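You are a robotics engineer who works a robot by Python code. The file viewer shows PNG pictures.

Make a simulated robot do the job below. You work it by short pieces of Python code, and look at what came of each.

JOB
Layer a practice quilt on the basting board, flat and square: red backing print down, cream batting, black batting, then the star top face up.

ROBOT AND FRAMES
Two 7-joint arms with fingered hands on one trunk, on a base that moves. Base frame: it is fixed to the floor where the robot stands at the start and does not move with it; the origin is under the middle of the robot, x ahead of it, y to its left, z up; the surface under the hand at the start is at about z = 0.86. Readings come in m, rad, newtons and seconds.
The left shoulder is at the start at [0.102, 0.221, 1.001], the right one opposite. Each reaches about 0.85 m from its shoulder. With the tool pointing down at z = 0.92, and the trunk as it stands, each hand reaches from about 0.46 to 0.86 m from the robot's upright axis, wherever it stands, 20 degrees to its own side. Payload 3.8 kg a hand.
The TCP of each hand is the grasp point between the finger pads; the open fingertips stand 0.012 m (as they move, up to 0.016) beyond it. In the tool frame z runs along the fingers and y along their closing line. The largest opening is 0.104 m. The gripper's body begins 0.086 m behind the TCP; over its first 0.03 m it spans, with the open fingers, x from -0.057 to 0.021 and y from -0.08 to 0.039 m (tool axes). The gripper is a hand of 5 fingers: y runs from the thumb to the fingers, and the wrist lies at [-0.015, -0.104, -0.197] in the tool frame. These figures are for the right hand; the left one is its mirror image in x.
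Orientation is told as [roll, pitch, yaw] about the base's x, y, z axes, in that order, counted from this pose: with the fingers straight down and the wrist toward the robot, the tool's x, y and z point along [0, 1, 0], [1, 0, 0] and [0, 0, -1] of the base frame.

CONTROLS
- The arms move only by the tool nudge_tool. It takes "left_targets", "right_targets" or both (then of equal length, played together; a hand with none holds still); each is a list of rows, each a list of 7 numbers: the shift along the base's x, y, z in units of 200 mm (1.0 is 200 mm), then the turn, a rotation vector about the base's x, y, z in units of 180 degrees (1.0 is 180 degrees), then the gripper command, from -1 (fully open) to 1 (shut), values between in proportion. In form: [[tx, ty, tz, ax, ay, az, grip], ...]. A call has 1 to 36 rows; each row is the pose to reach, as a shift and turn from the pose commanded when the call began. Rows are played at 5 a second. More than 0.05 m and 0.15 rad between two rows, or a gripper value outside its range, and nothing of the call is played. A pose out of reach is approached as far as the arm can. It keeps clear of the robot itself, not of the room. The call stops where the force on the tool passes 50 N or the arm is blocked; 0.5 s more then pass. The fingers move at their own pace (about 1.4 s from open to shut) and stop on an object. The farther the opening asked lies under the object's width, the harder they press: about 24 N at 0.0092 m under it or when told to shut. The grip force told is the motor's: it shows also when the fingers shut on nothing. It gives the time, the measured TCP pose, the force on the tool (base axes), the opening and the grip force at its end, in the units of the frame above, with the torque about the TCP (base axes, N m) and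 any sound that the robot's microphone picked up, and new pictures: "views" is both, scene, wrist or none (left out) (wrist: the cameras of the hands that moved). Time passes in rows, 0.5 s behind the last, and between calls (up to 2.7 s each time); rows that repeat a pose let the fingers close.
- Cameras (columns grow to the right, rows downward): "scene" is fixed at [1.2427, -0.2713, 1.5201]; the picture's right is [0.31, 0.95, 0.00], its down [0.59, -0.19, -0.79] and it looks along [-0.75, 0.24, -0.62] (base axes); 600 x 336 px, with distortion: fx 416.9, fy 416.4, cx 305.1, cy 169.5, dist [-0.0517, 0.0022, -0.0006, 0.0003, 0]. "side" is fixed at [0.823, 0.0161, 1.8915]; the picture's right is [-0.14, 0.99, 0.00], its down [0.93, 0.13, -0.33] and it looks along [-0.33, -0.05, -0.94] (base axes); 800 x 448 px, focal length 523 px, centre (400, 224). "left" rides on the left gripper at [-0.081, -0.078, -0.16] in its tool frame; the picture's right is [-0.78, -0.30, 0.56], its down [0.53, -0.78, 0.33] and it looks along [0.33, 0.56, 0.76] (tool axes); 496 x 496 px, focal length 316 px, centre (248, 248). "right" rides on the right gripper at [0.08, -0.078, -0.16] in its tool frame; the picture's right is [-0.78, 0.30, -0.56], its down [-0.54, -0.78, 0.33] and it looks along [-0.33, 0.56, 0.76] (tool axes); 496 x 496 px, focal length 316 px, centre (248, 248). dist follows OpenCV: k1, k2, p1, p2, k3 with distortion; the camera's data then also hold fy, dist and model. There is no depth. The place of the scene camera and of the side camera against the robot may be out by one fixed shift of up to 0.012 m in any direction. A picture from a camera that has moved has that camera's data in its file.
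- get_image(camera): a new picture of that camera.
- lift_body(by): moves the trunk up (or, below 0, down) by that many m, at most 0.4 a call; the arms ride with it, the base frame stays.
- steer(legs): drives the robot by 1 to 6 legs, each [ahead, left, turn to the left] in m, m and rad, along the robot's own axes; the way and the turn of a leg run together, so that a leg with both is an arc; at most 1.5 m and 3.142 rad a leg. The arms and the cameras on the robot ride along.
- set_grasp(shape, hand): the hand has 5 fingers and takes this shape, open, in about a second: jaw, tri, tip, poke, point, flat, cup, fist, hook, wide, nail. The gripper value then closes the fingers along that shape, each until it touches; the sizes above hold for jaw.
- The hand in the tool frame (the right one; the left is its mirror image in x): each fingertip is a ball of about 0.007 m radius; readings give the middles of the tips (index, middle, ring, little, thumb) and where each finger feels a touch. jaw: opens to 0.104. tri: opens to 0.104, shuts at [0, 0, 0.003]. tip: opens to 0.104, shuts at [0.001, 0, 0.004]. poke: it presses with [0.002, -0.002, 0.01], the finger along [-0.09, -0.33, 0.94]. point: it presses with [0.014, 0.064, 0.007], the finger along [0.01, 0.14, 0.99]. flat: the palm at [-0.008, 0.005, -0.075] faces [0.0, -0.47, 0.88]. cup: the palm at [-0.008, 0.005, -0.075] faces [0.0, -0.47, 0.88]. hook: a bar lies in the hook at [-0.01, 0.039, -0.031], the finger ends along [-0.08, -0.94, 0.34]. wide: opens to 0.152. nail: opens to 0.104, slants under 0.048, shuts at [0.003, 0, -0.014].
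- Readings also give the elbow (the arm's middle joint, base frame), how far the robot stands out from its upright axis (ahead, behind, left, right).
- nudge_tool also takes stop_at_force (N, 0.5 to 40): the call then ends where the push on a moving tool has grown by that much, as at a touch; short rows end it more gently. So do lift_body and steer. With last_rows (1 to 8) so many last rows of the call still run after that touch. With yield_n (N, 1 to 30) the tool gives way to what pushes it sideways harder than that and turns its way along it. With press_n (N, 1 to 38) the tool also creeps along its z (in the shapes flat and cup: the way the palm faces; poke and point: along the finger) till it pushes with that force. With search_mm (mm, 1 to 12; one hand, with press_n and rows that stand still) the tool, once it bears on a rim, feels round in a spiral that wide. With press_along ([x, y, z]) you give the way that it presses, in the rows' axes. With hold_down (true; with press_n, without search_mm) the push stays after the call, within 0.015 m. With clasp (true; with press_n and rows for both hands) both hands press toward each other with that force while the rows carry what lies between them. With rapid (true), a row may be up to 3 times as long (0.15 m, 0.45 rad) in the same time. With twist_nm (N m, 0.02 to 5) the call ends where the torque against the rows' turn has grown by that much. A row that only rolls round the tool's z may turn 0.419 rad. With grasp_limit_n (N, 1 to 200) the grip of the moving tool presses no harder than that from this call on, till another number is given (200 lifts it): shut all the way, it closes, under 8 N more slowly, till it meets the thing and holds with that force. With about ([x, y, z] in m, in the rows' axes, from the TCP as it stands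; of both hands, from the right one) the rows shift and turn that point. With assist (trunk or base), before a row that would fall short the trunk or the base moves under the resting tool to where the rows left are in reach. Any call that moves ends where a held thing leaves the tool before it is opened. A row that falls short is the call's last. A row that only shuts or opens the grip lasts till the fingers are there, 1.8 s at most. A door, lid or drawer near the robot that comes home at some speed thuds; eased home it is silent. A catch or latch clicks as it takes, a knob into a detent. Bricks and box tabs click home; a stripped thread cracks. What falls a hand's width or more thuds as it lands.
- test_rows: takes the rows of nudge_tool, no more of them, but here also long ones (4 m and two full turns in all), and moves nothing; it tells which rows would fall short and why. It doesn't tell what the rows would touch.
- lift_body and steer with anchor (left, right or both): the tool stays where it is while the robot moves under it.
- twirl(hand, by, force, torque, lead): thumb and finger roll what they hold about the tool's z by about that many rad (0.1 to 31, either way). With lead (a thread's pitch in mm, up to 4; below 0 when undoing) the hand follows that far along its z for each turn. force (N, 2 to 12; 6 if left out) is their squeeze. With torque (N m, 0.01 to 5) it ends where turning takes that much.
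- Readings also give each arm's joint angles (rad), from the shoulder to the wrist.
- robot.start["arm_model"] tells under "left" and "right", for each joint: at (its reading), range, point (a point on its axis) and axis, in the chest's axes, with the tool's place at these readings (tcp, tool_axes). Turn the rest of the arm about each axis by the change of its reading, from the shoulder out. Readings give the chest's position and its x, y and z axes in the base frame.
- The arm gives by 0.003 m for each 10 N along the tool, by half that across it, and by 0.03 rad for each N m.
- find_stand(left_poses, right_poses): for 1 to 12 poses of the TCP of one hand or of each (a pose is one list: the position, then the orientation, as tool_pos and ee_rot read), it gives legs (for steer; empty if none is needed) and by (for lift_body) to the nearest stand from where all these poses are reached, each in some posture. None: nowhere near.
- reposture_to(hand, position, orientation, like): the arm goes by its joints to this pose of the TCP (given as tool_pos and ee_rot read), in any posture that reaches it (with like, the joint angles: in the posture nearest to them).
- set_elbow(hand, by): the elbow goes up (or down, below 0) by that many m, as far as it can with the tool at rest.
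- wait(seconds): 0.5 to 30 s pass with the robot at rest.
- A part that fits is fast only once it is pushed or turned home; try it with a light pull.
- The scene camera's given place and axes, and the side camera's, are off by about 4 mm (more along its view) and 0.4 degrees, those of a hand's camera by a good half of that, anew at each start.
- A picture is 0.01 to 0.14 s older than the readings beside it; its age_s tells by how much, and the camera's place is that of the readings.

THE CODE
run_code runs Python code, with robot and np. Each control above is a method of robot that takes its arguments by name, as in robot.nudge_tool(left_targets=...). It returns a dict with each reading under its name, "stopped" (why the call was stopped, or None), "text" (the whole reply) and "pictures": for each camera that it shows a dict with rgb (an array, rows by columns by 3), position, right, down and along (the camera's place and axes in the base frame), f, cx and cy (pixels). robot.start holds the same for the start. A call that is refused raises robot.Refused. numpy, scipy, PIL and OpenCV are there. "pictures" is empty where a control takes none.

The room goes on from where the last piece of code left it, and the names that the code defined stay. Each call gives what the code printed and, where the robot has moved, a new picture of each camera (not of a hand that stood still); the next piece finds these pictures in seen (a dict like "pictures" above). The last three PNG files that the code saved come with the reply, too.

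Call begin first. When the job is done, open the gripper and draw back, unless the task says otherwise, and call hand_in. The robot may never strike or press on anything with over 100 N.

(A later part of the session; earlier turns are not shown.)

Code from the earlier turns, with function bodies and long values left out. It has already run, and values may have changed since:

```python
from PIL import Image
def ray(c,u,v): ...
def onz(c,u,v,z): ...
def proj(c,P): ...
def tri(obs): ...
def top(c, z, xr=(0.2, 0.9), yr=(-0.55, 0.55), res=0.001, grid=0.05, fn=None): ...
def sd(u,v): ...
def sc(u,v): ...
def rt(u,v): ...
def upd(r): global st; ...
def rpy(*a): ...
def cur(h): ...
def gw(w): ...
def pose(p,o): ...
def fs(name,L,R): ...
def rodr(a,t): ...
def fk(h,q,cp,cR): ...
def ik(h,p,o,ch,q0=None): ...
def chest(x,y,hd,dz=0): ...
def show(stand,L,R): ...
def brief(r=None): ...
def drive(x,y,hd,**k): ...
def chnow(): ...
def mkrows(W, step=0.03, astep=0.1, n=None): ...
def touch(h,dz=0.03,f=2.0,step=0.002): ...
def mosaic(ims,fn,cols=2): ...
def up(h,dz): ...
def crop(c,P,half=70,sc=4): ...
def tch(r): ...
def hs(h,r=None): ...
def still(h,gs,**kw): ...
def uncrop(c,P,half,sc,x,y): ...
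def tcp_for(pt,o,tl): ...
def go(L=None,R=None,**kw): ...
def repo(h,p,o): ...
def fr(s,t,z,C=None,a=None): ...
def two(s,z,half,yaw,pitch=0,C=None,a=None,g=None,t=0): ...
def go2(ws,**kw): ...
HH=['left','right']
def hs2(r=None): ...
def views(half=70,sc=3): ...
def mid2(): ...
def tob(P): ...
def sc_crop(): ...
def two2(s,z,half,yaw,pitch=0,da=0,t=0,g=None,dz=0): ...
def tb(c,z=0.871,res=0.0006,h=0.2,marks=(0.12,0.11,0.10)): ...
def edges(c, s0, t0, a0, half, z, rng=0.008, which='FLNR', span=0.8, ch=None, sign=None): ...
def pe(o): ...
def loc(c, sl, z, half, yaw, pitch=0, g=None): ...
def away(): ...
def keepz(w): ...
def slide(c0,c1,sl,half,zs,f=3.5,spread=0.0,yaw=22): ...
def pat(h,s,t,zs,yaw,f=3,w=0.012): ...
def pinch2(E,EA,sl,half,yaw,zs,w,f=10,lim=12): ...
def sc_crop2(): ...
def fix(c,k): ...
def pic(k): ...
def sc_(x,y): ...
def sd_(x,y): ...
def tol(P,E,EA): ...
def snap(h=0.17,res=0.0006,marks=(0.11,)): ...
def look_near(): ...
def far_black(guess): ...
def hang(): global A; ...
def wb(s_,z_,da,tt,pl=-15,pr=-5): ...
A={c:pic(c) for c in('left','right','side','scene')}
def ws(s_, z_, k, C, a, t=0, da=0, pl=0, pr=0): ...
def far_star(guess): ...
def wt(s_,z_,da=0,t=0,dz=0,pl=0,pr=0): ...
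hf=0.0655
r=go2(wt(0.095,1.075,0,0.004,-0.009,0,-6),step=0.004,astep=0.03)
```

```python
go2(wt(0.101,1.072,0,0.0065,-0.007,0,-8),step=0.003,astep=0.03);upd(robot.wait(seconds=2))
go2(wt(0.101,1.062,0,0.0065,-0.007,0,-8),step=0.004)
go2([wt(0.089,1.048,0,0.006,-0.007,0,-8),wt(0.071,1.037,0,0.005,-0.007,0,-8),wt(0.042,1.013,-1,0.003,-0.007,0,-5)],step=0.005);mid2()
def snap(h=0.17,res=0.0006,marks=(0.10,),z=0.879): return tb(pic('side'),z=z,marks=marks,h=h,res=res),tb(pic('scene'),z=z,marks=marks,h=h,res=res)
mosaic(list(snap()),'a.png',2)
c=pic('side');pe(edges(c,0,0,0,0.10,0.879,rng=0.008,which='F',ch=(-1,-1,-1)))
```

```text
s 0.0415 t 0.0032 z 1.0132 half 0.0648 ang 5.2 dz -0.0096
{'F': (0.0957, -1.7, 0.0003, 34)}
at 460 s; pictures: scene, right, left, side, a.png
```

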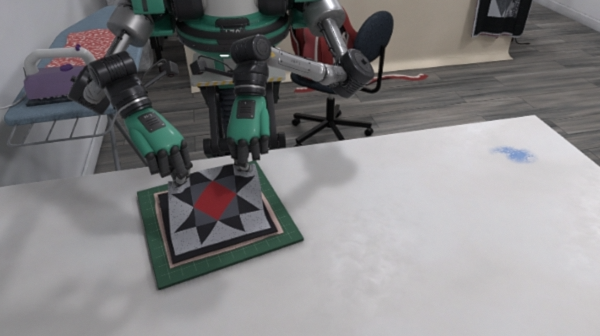

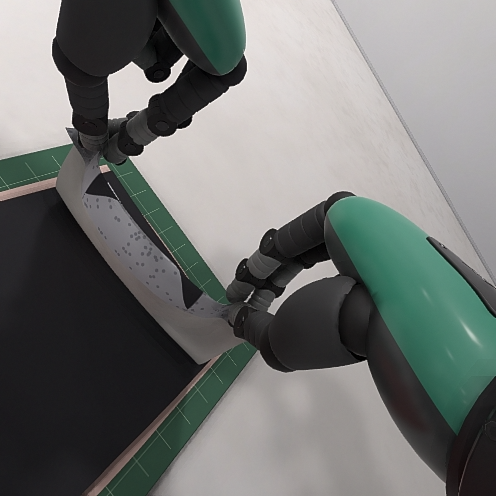

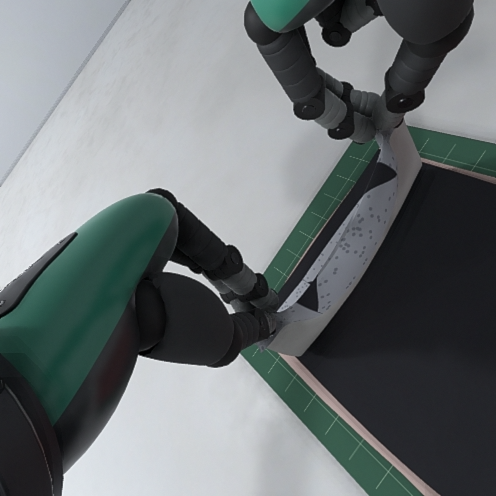

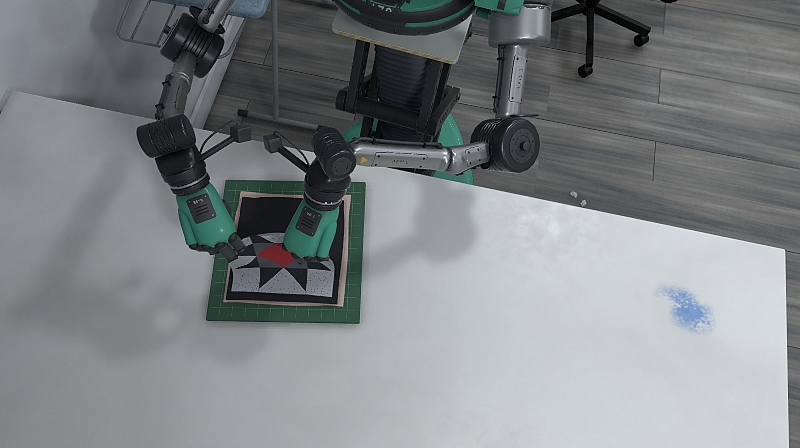

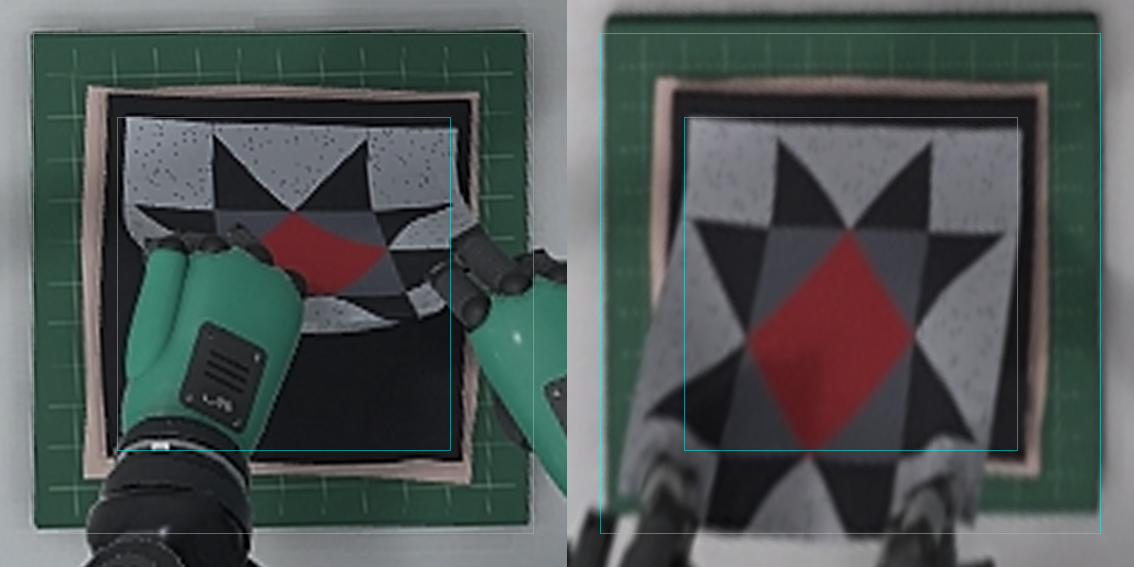

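```python
cs=[(0.101,1.072,0,0.0065,-0.007,0,-8),(0.101,1.062,0,0.0065,-0.007,0,-8),(0.089,1.048,0,0.006,-0.007,0,-8),(0.071,1.037,0,0.005,-0.007,0,-8),(0.042,1.013,-1,0.003,-0.007,0,-5)]
go2([wt(*w) for w in cs[::-1][1:]],step=0.006)
def sh(w,ds=0.005,dt=0.0025,da=0.7): return (w[0]+ds,w[1],w[2]+da,w[3]+dt)+tuple(w[4:])
go2(wt(*sh(cs[0])),step=0.003,astep=0.03);upd(robot.wait(seconds=2));mid2()
i0=sc_crop()
go2(wt(*sh(cs[1])),step=0.004)
go2([wt(*sh(w)) for w in cs[2:]],step=0.005);mid2()
mosaic(list(snap()),'a.png',2);Image.fromarray(i0).save('b.png')
c=pic('side');pe(edges(c,0,0,0,0.10,0.879,rng=0.008,which='F',ch=(-1,-1,-1)))
```

```text
s 0.1066 t 0.0092 z 1.0718 half 0.0658 ang 6.0 dz -0.0076
s 0.0468 t 0.0055 z 1.0122 half 0.0658 ang 6.1 dz -0.0065
{'F': (0.1028, -0.8, 0.0003, 41)}
at 476 s; pictures: scene, right, left, side, a.png, b.png
```

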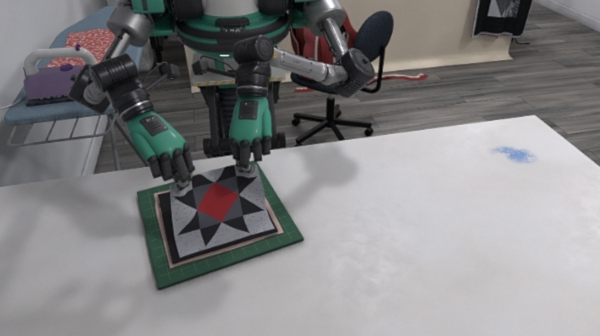

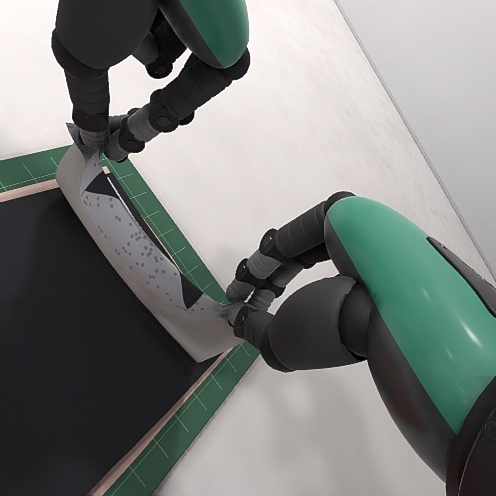

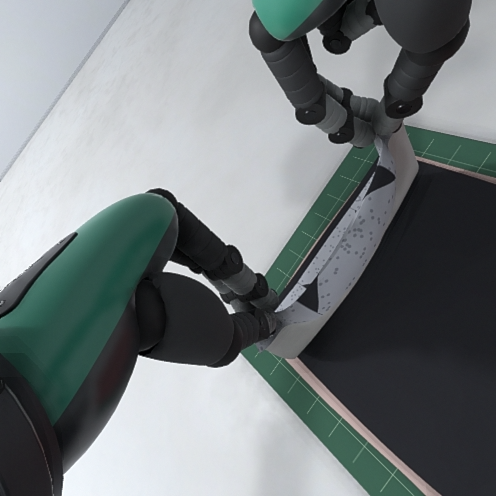

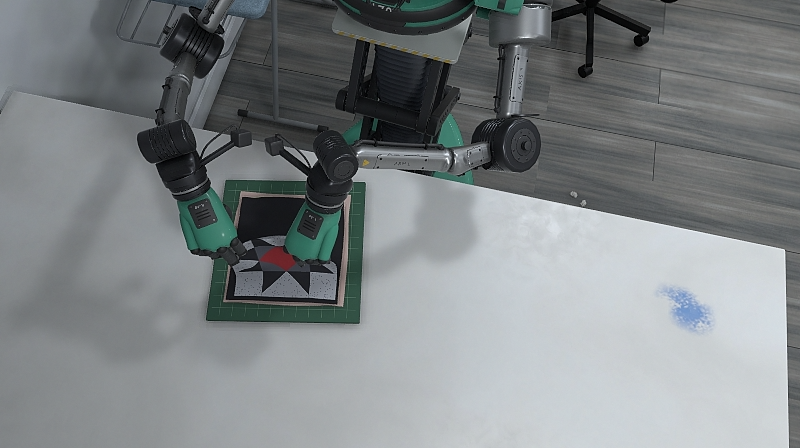

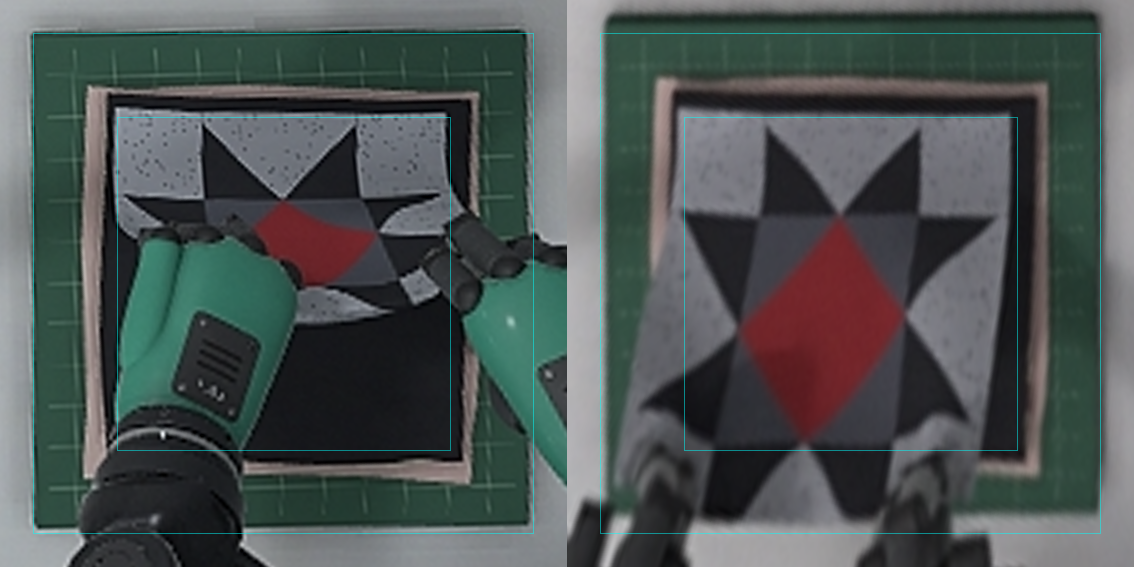

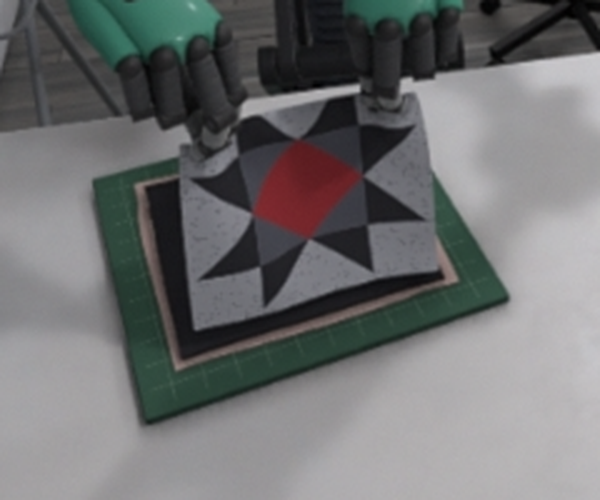

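```python
go2([wt(*sh(w)) for w in cs[::-1][1:]],step=0.006)
def sh2(w): return sh(w,0.0045,-0.0005,0.7)
go2(wt(*sh2(cs[0])),step=0.003,astep=0.03);upd(robot.wait(seconds=2));mid2()
go2(wt(*sh2(cs[1])),step=0.004)
go2([wt(*sh2(w)) for w in cs[2:]],step=0.005);mid2()
mosaic(list(snap()),'a.png',2)
c=pic('side');pe(edges(c,0,0,0,0.10,0.879,rng=0.008,which='F',ch=(-1,-1,-1)))
```

```text
s 0.1050 t 0.0051 z 1.0738 half 0.0639 ang 7.0 dz -0.0093
s 0.0465 t 0.0023 z 1.0116 half 0.0665 ang 5.8 dz -0.0067
{'F': (0.1049, 0.7, 0.0003, 38)}
at 491 s; pictures: scene, right, side, a.png
```

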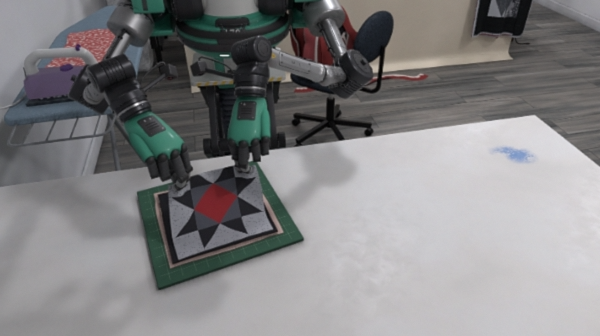

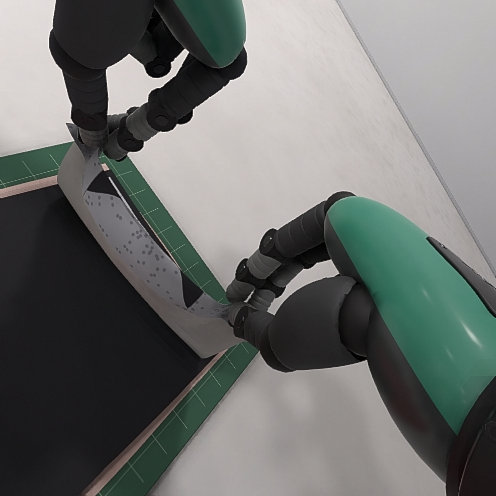

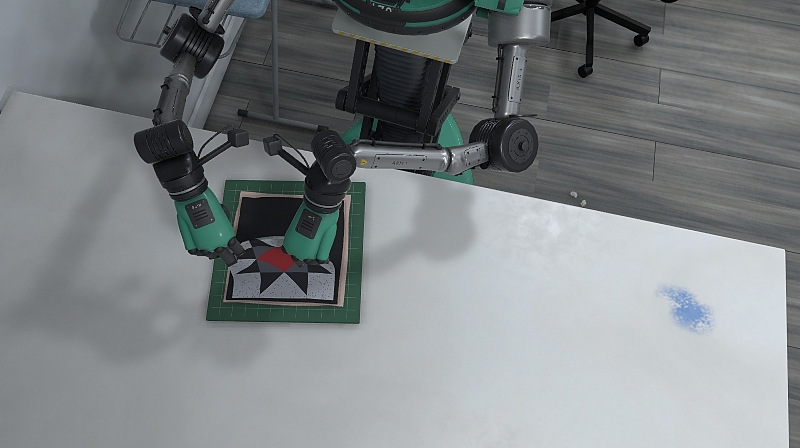

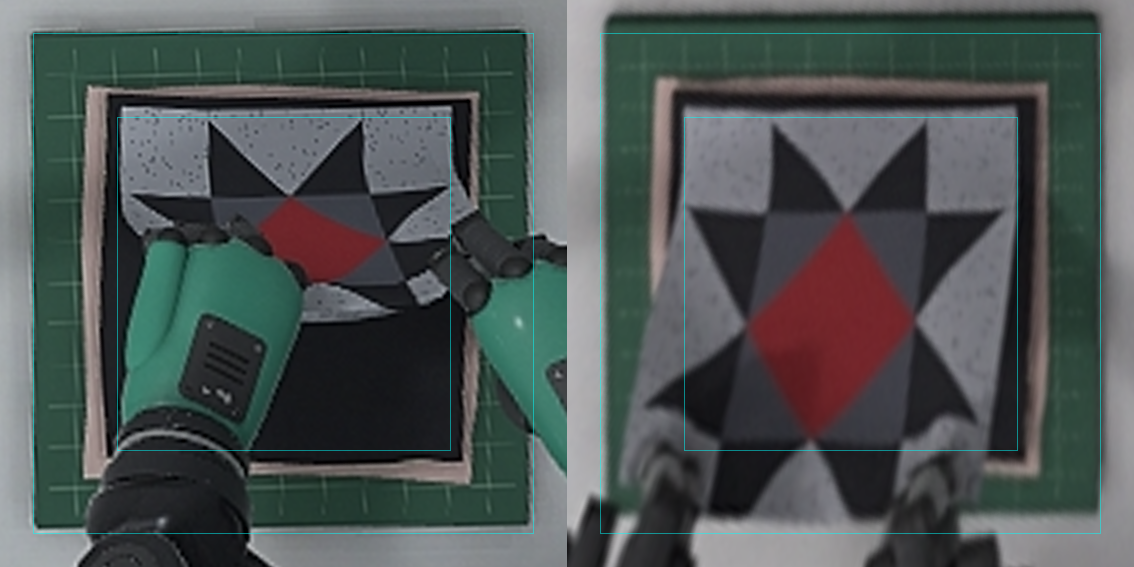

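```python
def fe(): 
    c=pic('side');pe(edges(c,0,0,0,0.10,0.879,rng=0.008,which='F',ch=(-1,-1,-1)))
go2(wt(0.037,1.012,-2.5,0.001,-0.006,0,-4),step=0.003,astep=0.03);mid2();fe()
go2(wt(0.032,1.012,-3.0,0.0,-0.006,0,-3),step=0.003,astep=0.03);mid2();fe()
mosaic(list(snap()),'a.png',2)
```

```text
s 0.0374 t 0.0015 z 1.0121 half 0.0655 ang 4.3 dz -0.0068
{'F': (0.1044, 1.3, 0.0001, 37)}
s 0.0324 t 0.0003 z 1.0128 half 0.0652 ang 3.8 dz -0.0052
{'F': (0.1007, 1.6, 0.0002, 38)}
at 494 s; pictures: scene, right, left, side, a.png
```

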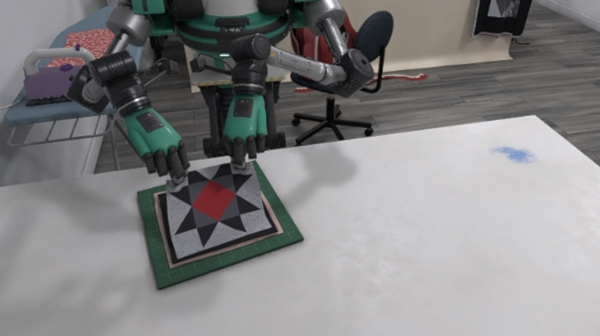

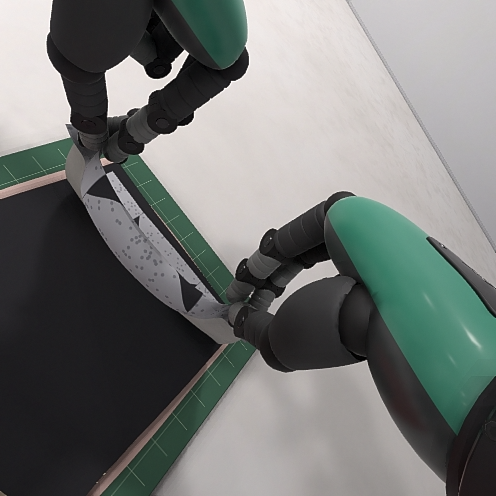

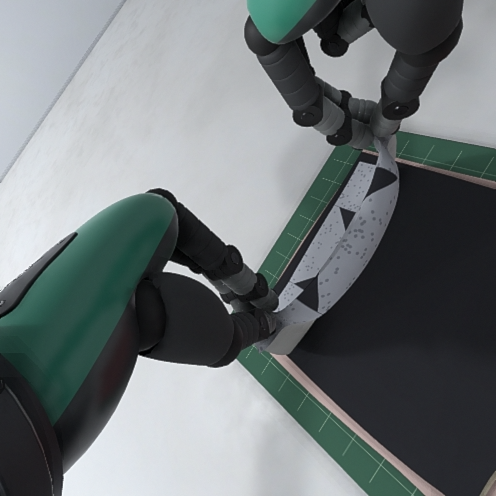

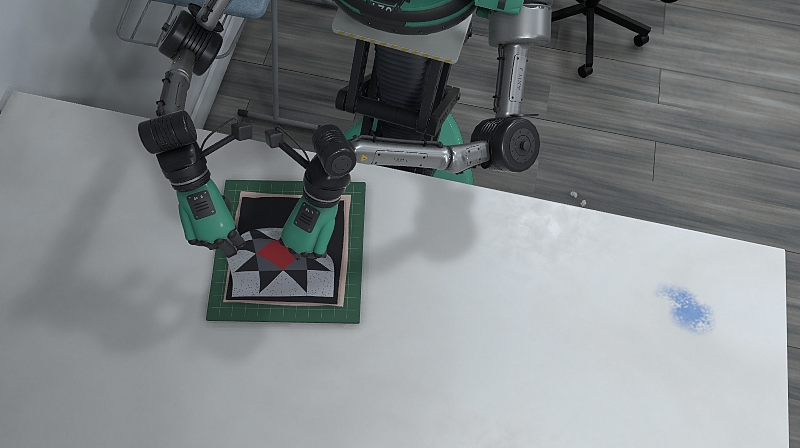

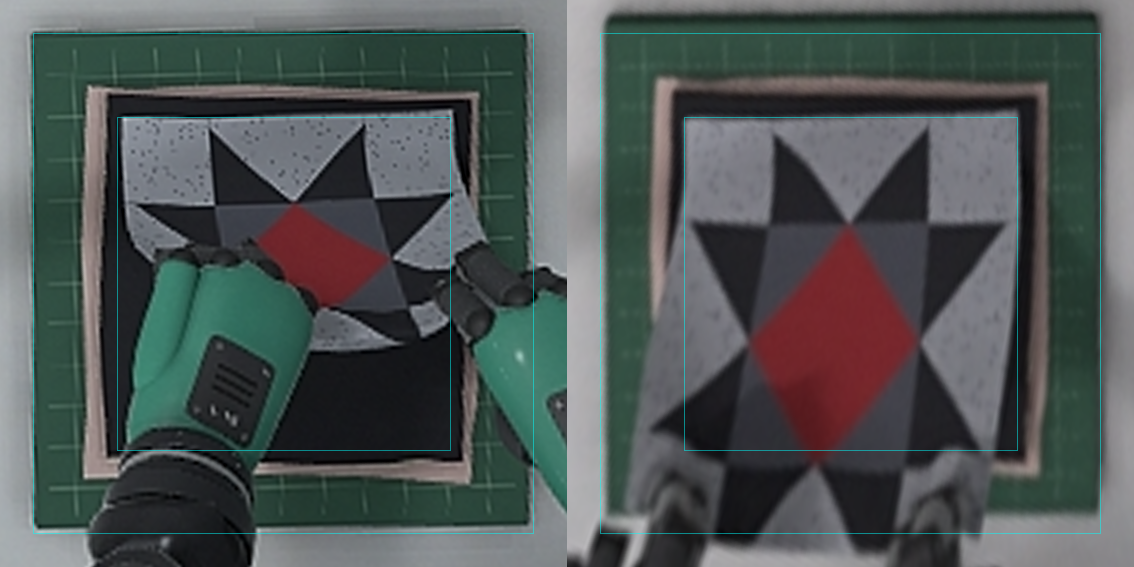

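```python
go2(wt(0.031,1.012,-6.0,0.001,-0.008,0,-3),step=0.003,astep=0.03);mid2();fe()
go2(wt(0.029,1.012,-8.5,0.002,-0.008,0,-3),step=0.003,astep=0.03);mid2();fe()
mosaic(list(snap()),'a.png',2)
```

```text
s 0.0301 t 0.0011 z 1.0130 half 0.0652 ang 0.1 dz -0.0077
{'F': (0.0973, 0.5, 0.0002, 37)}
s 0.0303 t 0.0015 z 1.0114 half 0.0667 ang -2.2 dz -0.0096
{'F': (0.0966, 0.3, 0.0004, 39)}
at 499 s; pictures: scene, right, left, side, a.png
```

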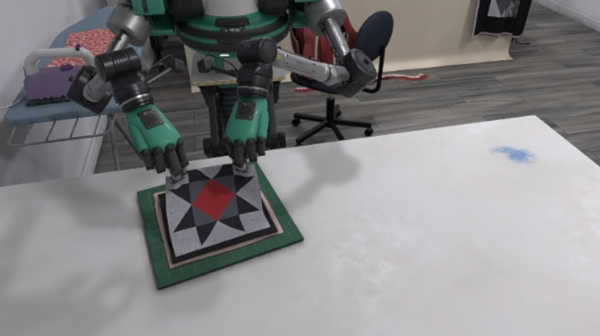

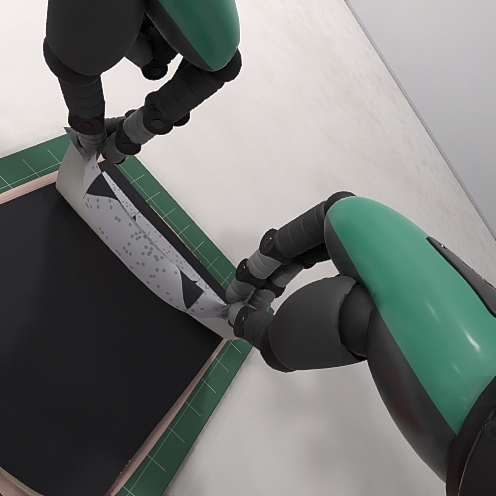

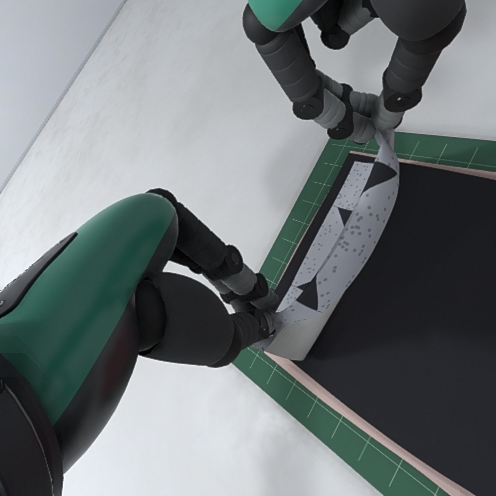

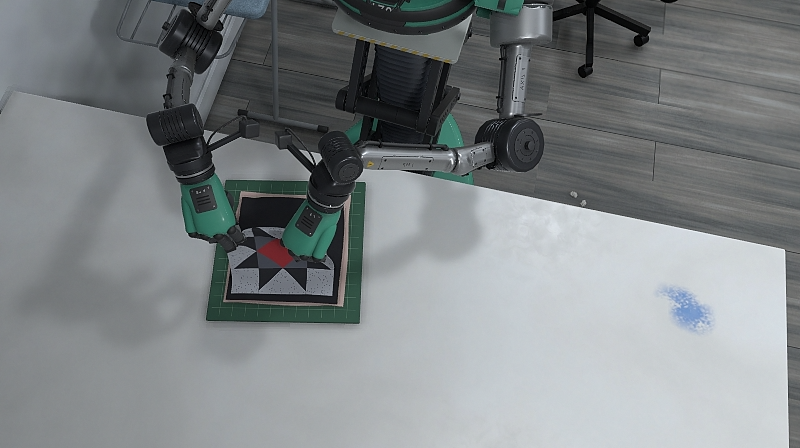

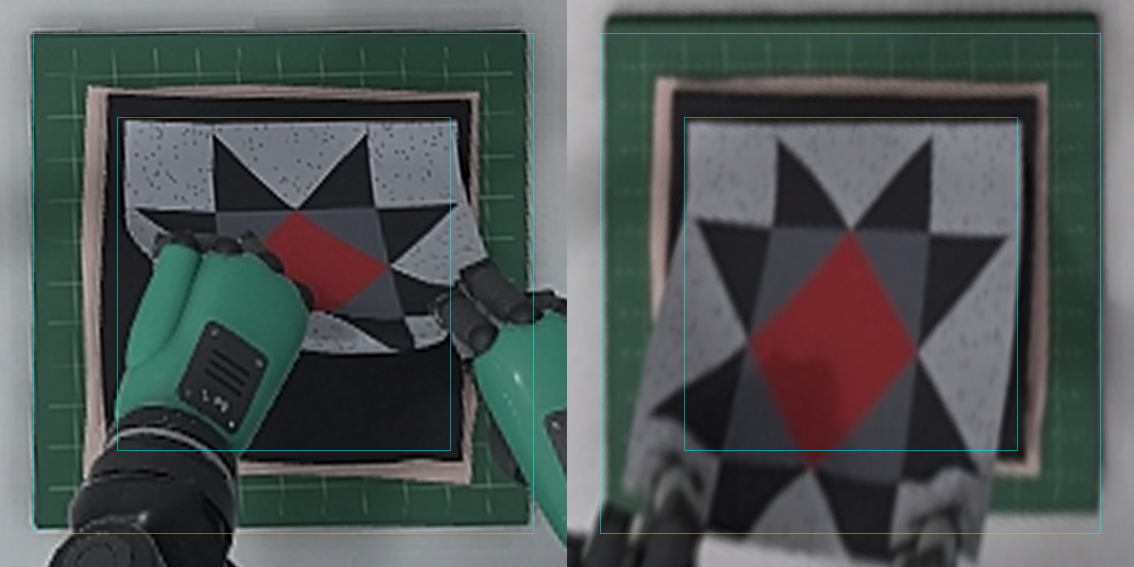

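```python
def relay(ds,dt,da):
    f=lambda w: sh(w,ds,dt,da)
    go2([wt(*f(w)) for w in cs[::-1]],step=0.006,astep=0.04)
    go2(wt(*f(cs[0])),step=0.003,astep=0.03);upd(robot.wait(seconds=2));mid2()
    go2(wt(*f(cs[1])),step=0.004)
    go2([wt(*f(w)) for w in cs[2:]],step=0.005);mid2();fe()
    mosaic(list(snap()),'a.png',2)
relay(0.003,0.0005,0.1)
```

```text
s 0.1032 t 0.0063 z 1.0722 half 0.0655 ang 7.0 dz -0.0078
s 0.0456 t 0.0037 z 1.0130 half 0.0648 ang 6.1 dz -0.0074
{'F': (0.1017, -1.1, 0.0002, 33)}
at 514 s; pictures: scene, right, left, side, a.png
```

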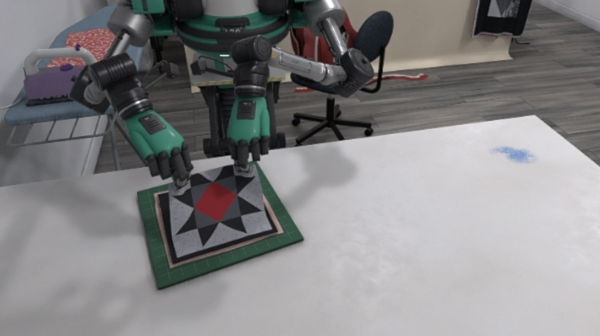

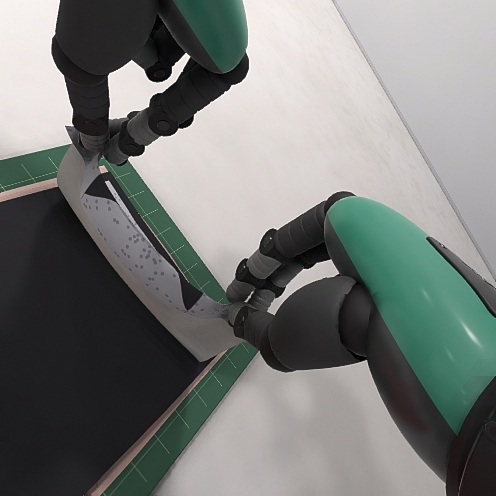

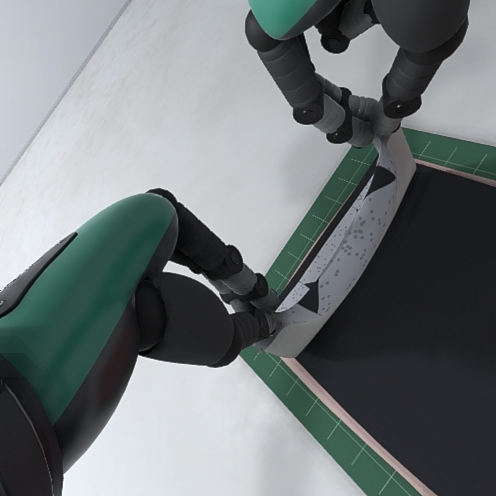

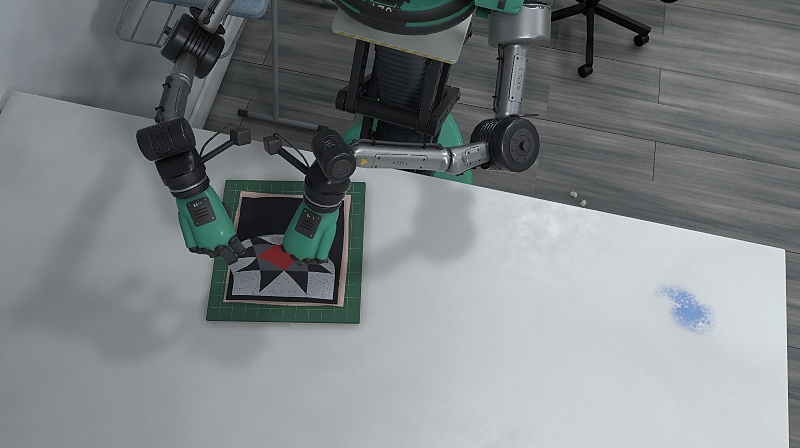

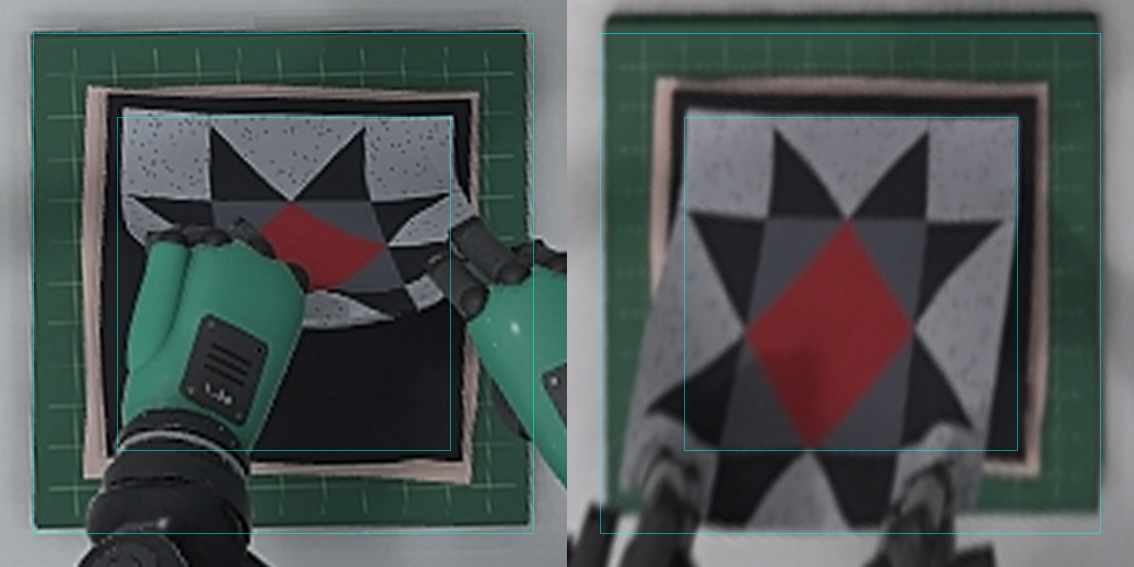

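```python
hf=0.0665
go2([wt(0.014,0.983,-3.5,0.002,-0.006,0,-3)],step=0.005,astep=0.03);mid2();fe()
go2([wt(-0.015,0.954,-5.5,0.001,-0.003,0,0)],step=0.005,astep=0.03);mid2();fe()
ims=list(snap())
r=go2([wt(-0.031,0.933,-7,0.0005,0,0,0)],step=0.005,astep=0.03);mid2();fe();hs2(r)
mosaic(ims+list(snap()),'a.png',2)
```

```text
s 0.0135 t 0.0009 z 0.9828 half 0.0669 ang 2.4 dz -0.0067
{'F': (0.1016, -0.9, 0.0003, 35)}
s -0.0157 t 0.0006 z 0.9538 half 0.0663 ang 1.0 dz -0.0023
{'F': (0.1016, -1.0, 0.0003, 35)}
s -0.0312 t 0.0020 z 0.9339 half 0.0663 ang -0.6 dz -0.0011
{'F': (0.1014, -1.2, 0.0003, 35)}
left [0.5199, -0.1853, 0.9333] F [0.2, 0.6, 0.2] T [0.04, -0.02, -0.03] w 0.0002 gf 12.8 [] [[-0.0075, 0.0012, 0.0038], [0.0071, -0.0002, 0.0045], [0.0001, -0.0102, 0.0041]]
right [0.5186, -0.3178, 0.9344] F [0.2, 0.2, -0.1] T [-0.02, 0.03, 0.0] w 0.0038 gf 11.9 [] [[0.0073, 0.008, 0.0036], [-0.0081, 0.0067, 0.0027], [0.0009, -0.0034, 0.0005]]
at 522 s; pictures: scene, right, left, side, a.png
```

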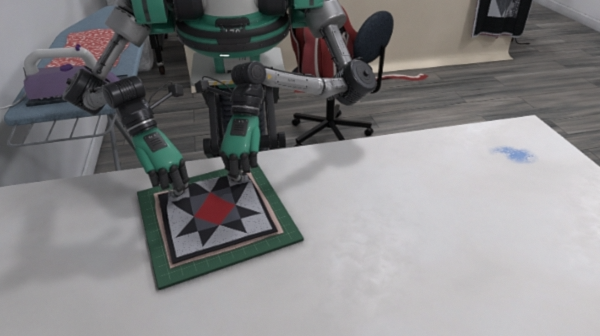

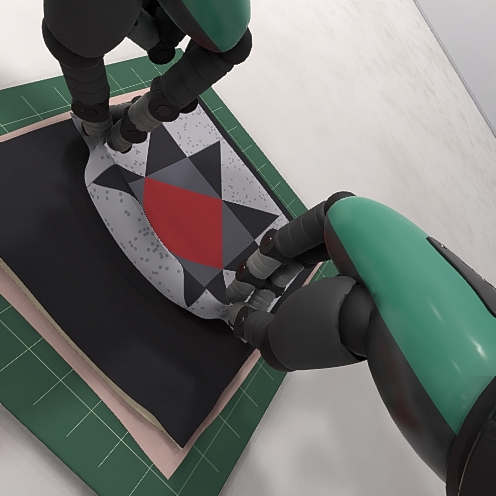

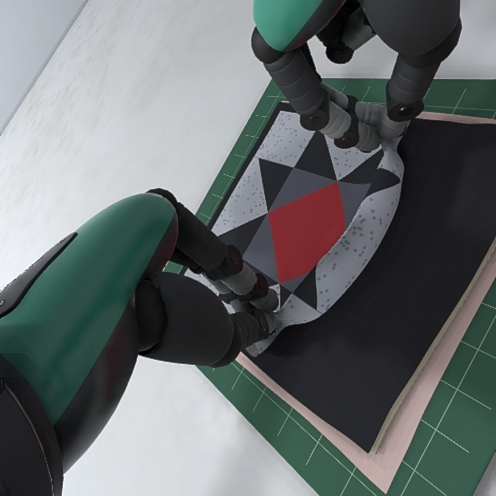

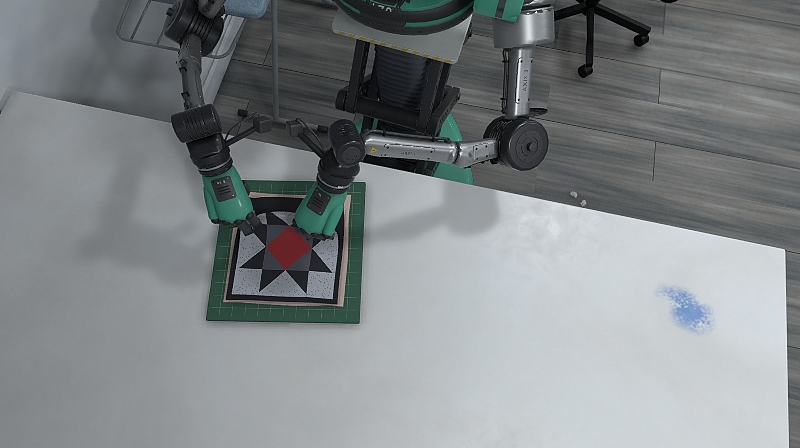

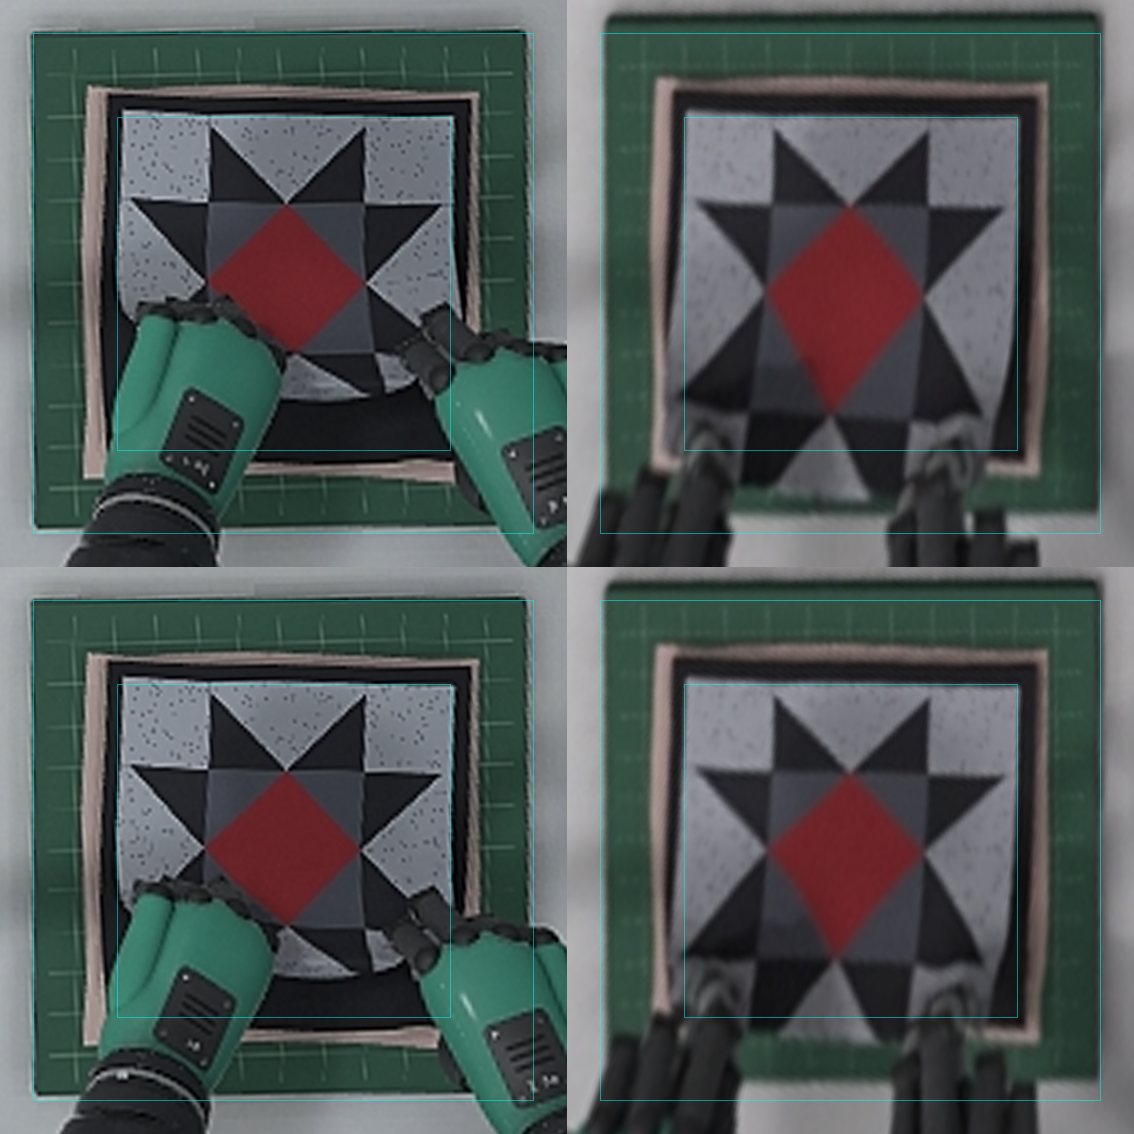

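```python
r=go2([wt(-0.035,0.933,-7,0.0,0,0,0)],step=0.005,astep=0.03);mid2();fe()
r=still(HH,[gw(0.05)]*5);hs2(r)
i1=views(90,3)
go(L=up('left',0.04),R=up('right',0.04),step=0.01)
A=look_near();mosaic(i1,'c.png')
```

```text
s -0.0355 t -0.0010 z 0.9333 half 0.0665 ang -0.5 dz -0.0004
{'F': (0.1008, -0.6, 0.0003, 40)}
left [0.5162, -0.1885, 0.9331] F [0.2, -0.6, 0.4] T [0.02, 0.02, 0.01] w 0.0499 gf 0.0 [] [[-0.0092, 0.032, 0.0047], [0.008, 0.0326, 0.0039], [0.0003, -0.0328, 0.0035]]
right [0.515, -0.3214, 0.9332] F [-0.5, -0.3, 0.0] T [-0.03, 0.0, 0.04] w 0.0496 gf 0.1 [] [[0.0091, 0.0319, 0.0044], [-0.0085, 0.0335, 0.0042], [-0.0005, -0.0331, 0.0026]]
at 531 s; pictures: scene, right, left, side, a.png, b.png, c.png
```

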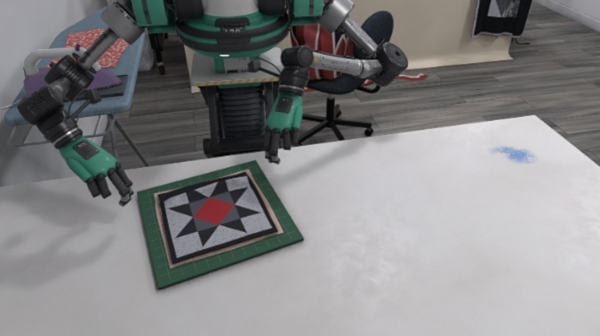

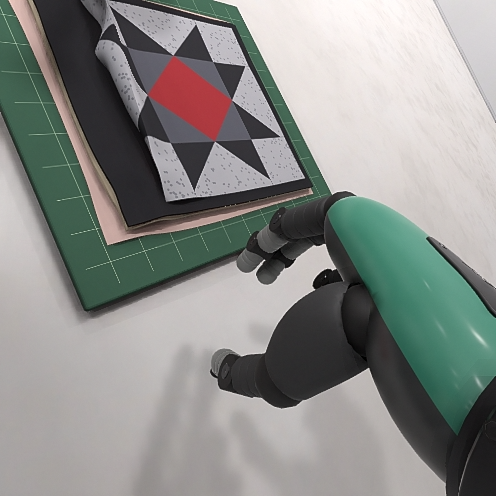

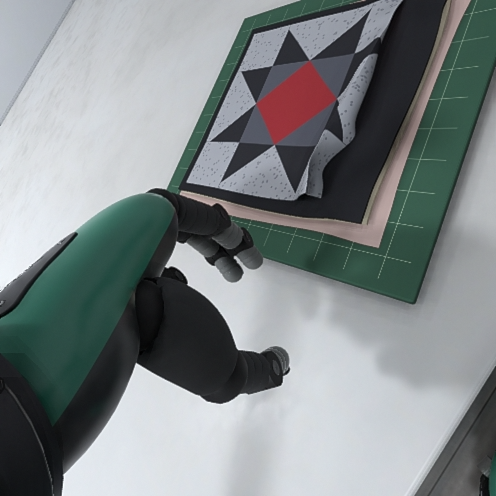

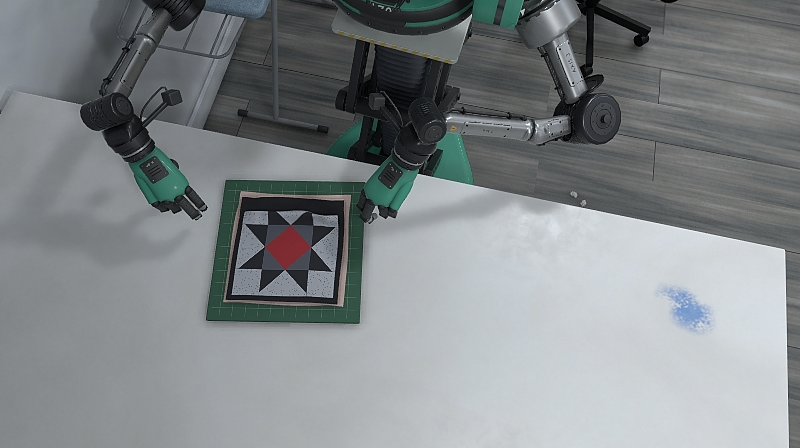

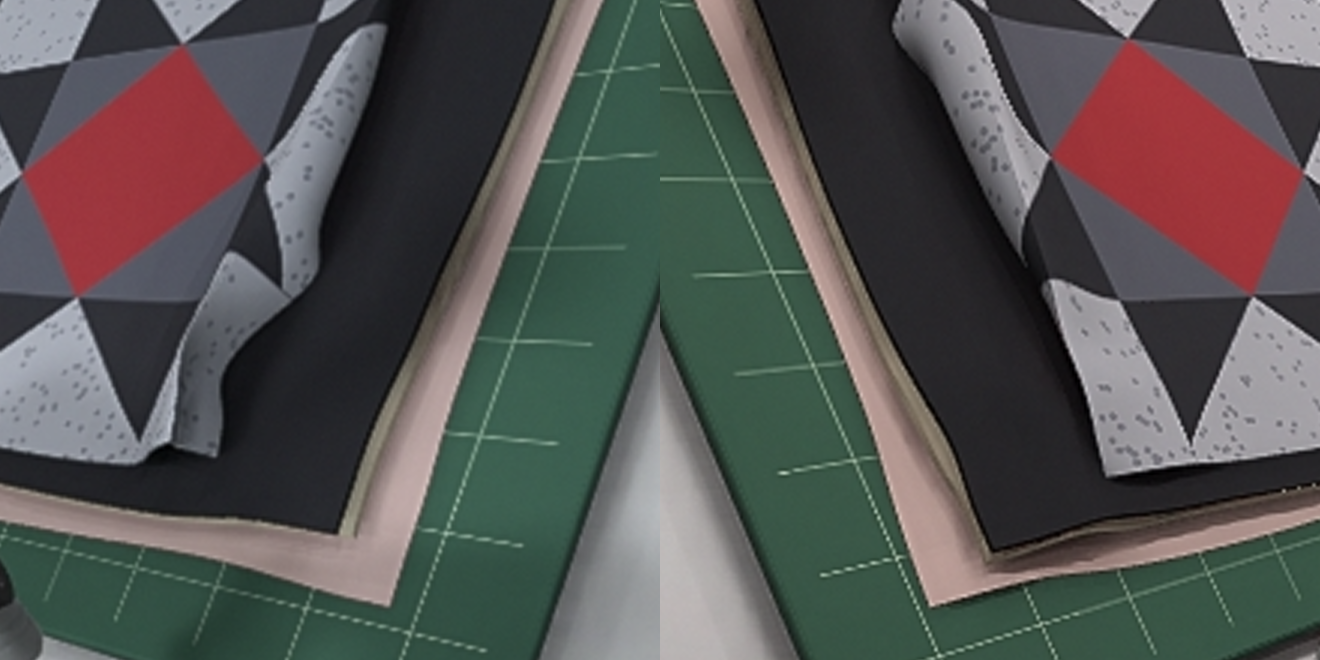

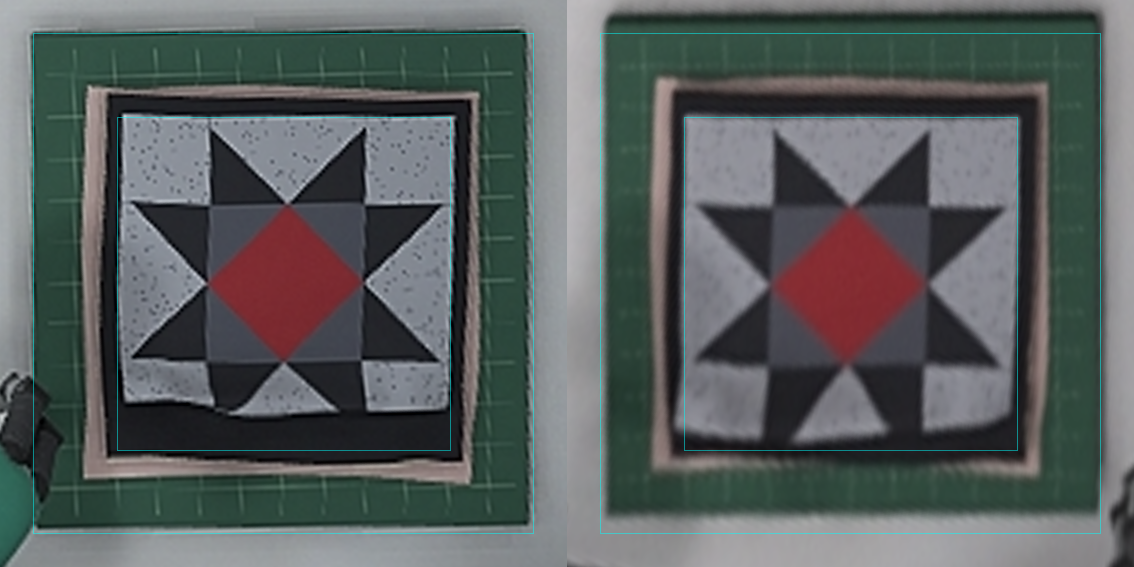

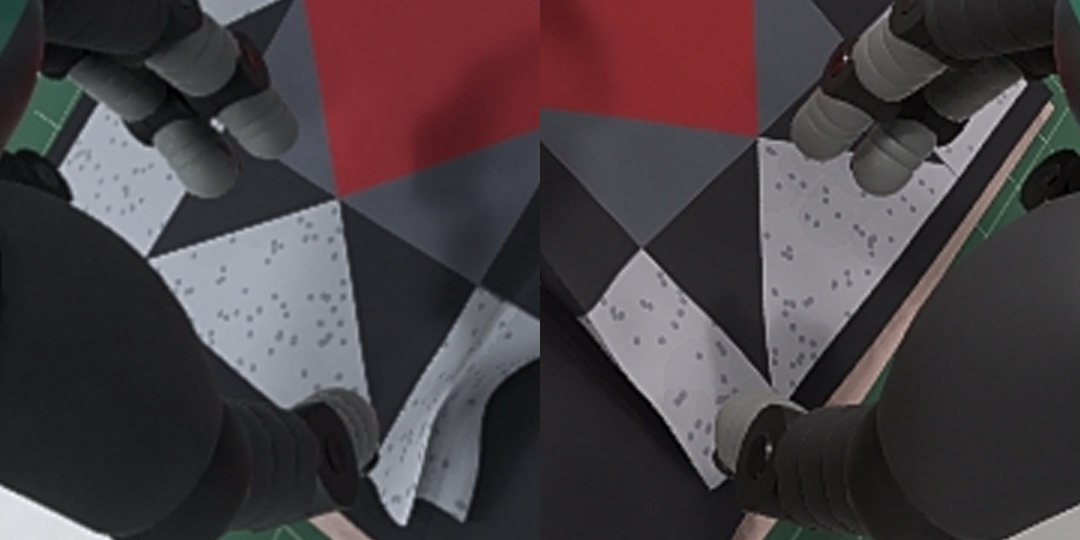

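```python
XL,XR=fr(-0.08,0.05,0.875),fr(-0.08,-0.05,0.875)
go(L=(fr(-0.085,0.135,0.925),rpy(0,0,-30)),R=(fr(-0.085,-0.135,0.925),rpy(0,0,42)))
B={c:pic(c) for c in('left','right','side','scene')}
Xa,Xb=fr(-0.07,0.06,0.885),fr(-0.07,-0.06,0.885)
mosaic([crop(B['left'],Xa,80,4),crop(B['right'],Xb,80,4),crop(B['left'],Xb,80,4),crop(B['right'],Xa,80,4)],'a.png')
Image.fromarray(tb(B['side'],z=0.885,marks=(0.1,),h=0.13,res=0.0003)).save('b.png')
```

```text
at 532 s; pictures: scene, right, left, side, a.png, b.png
```

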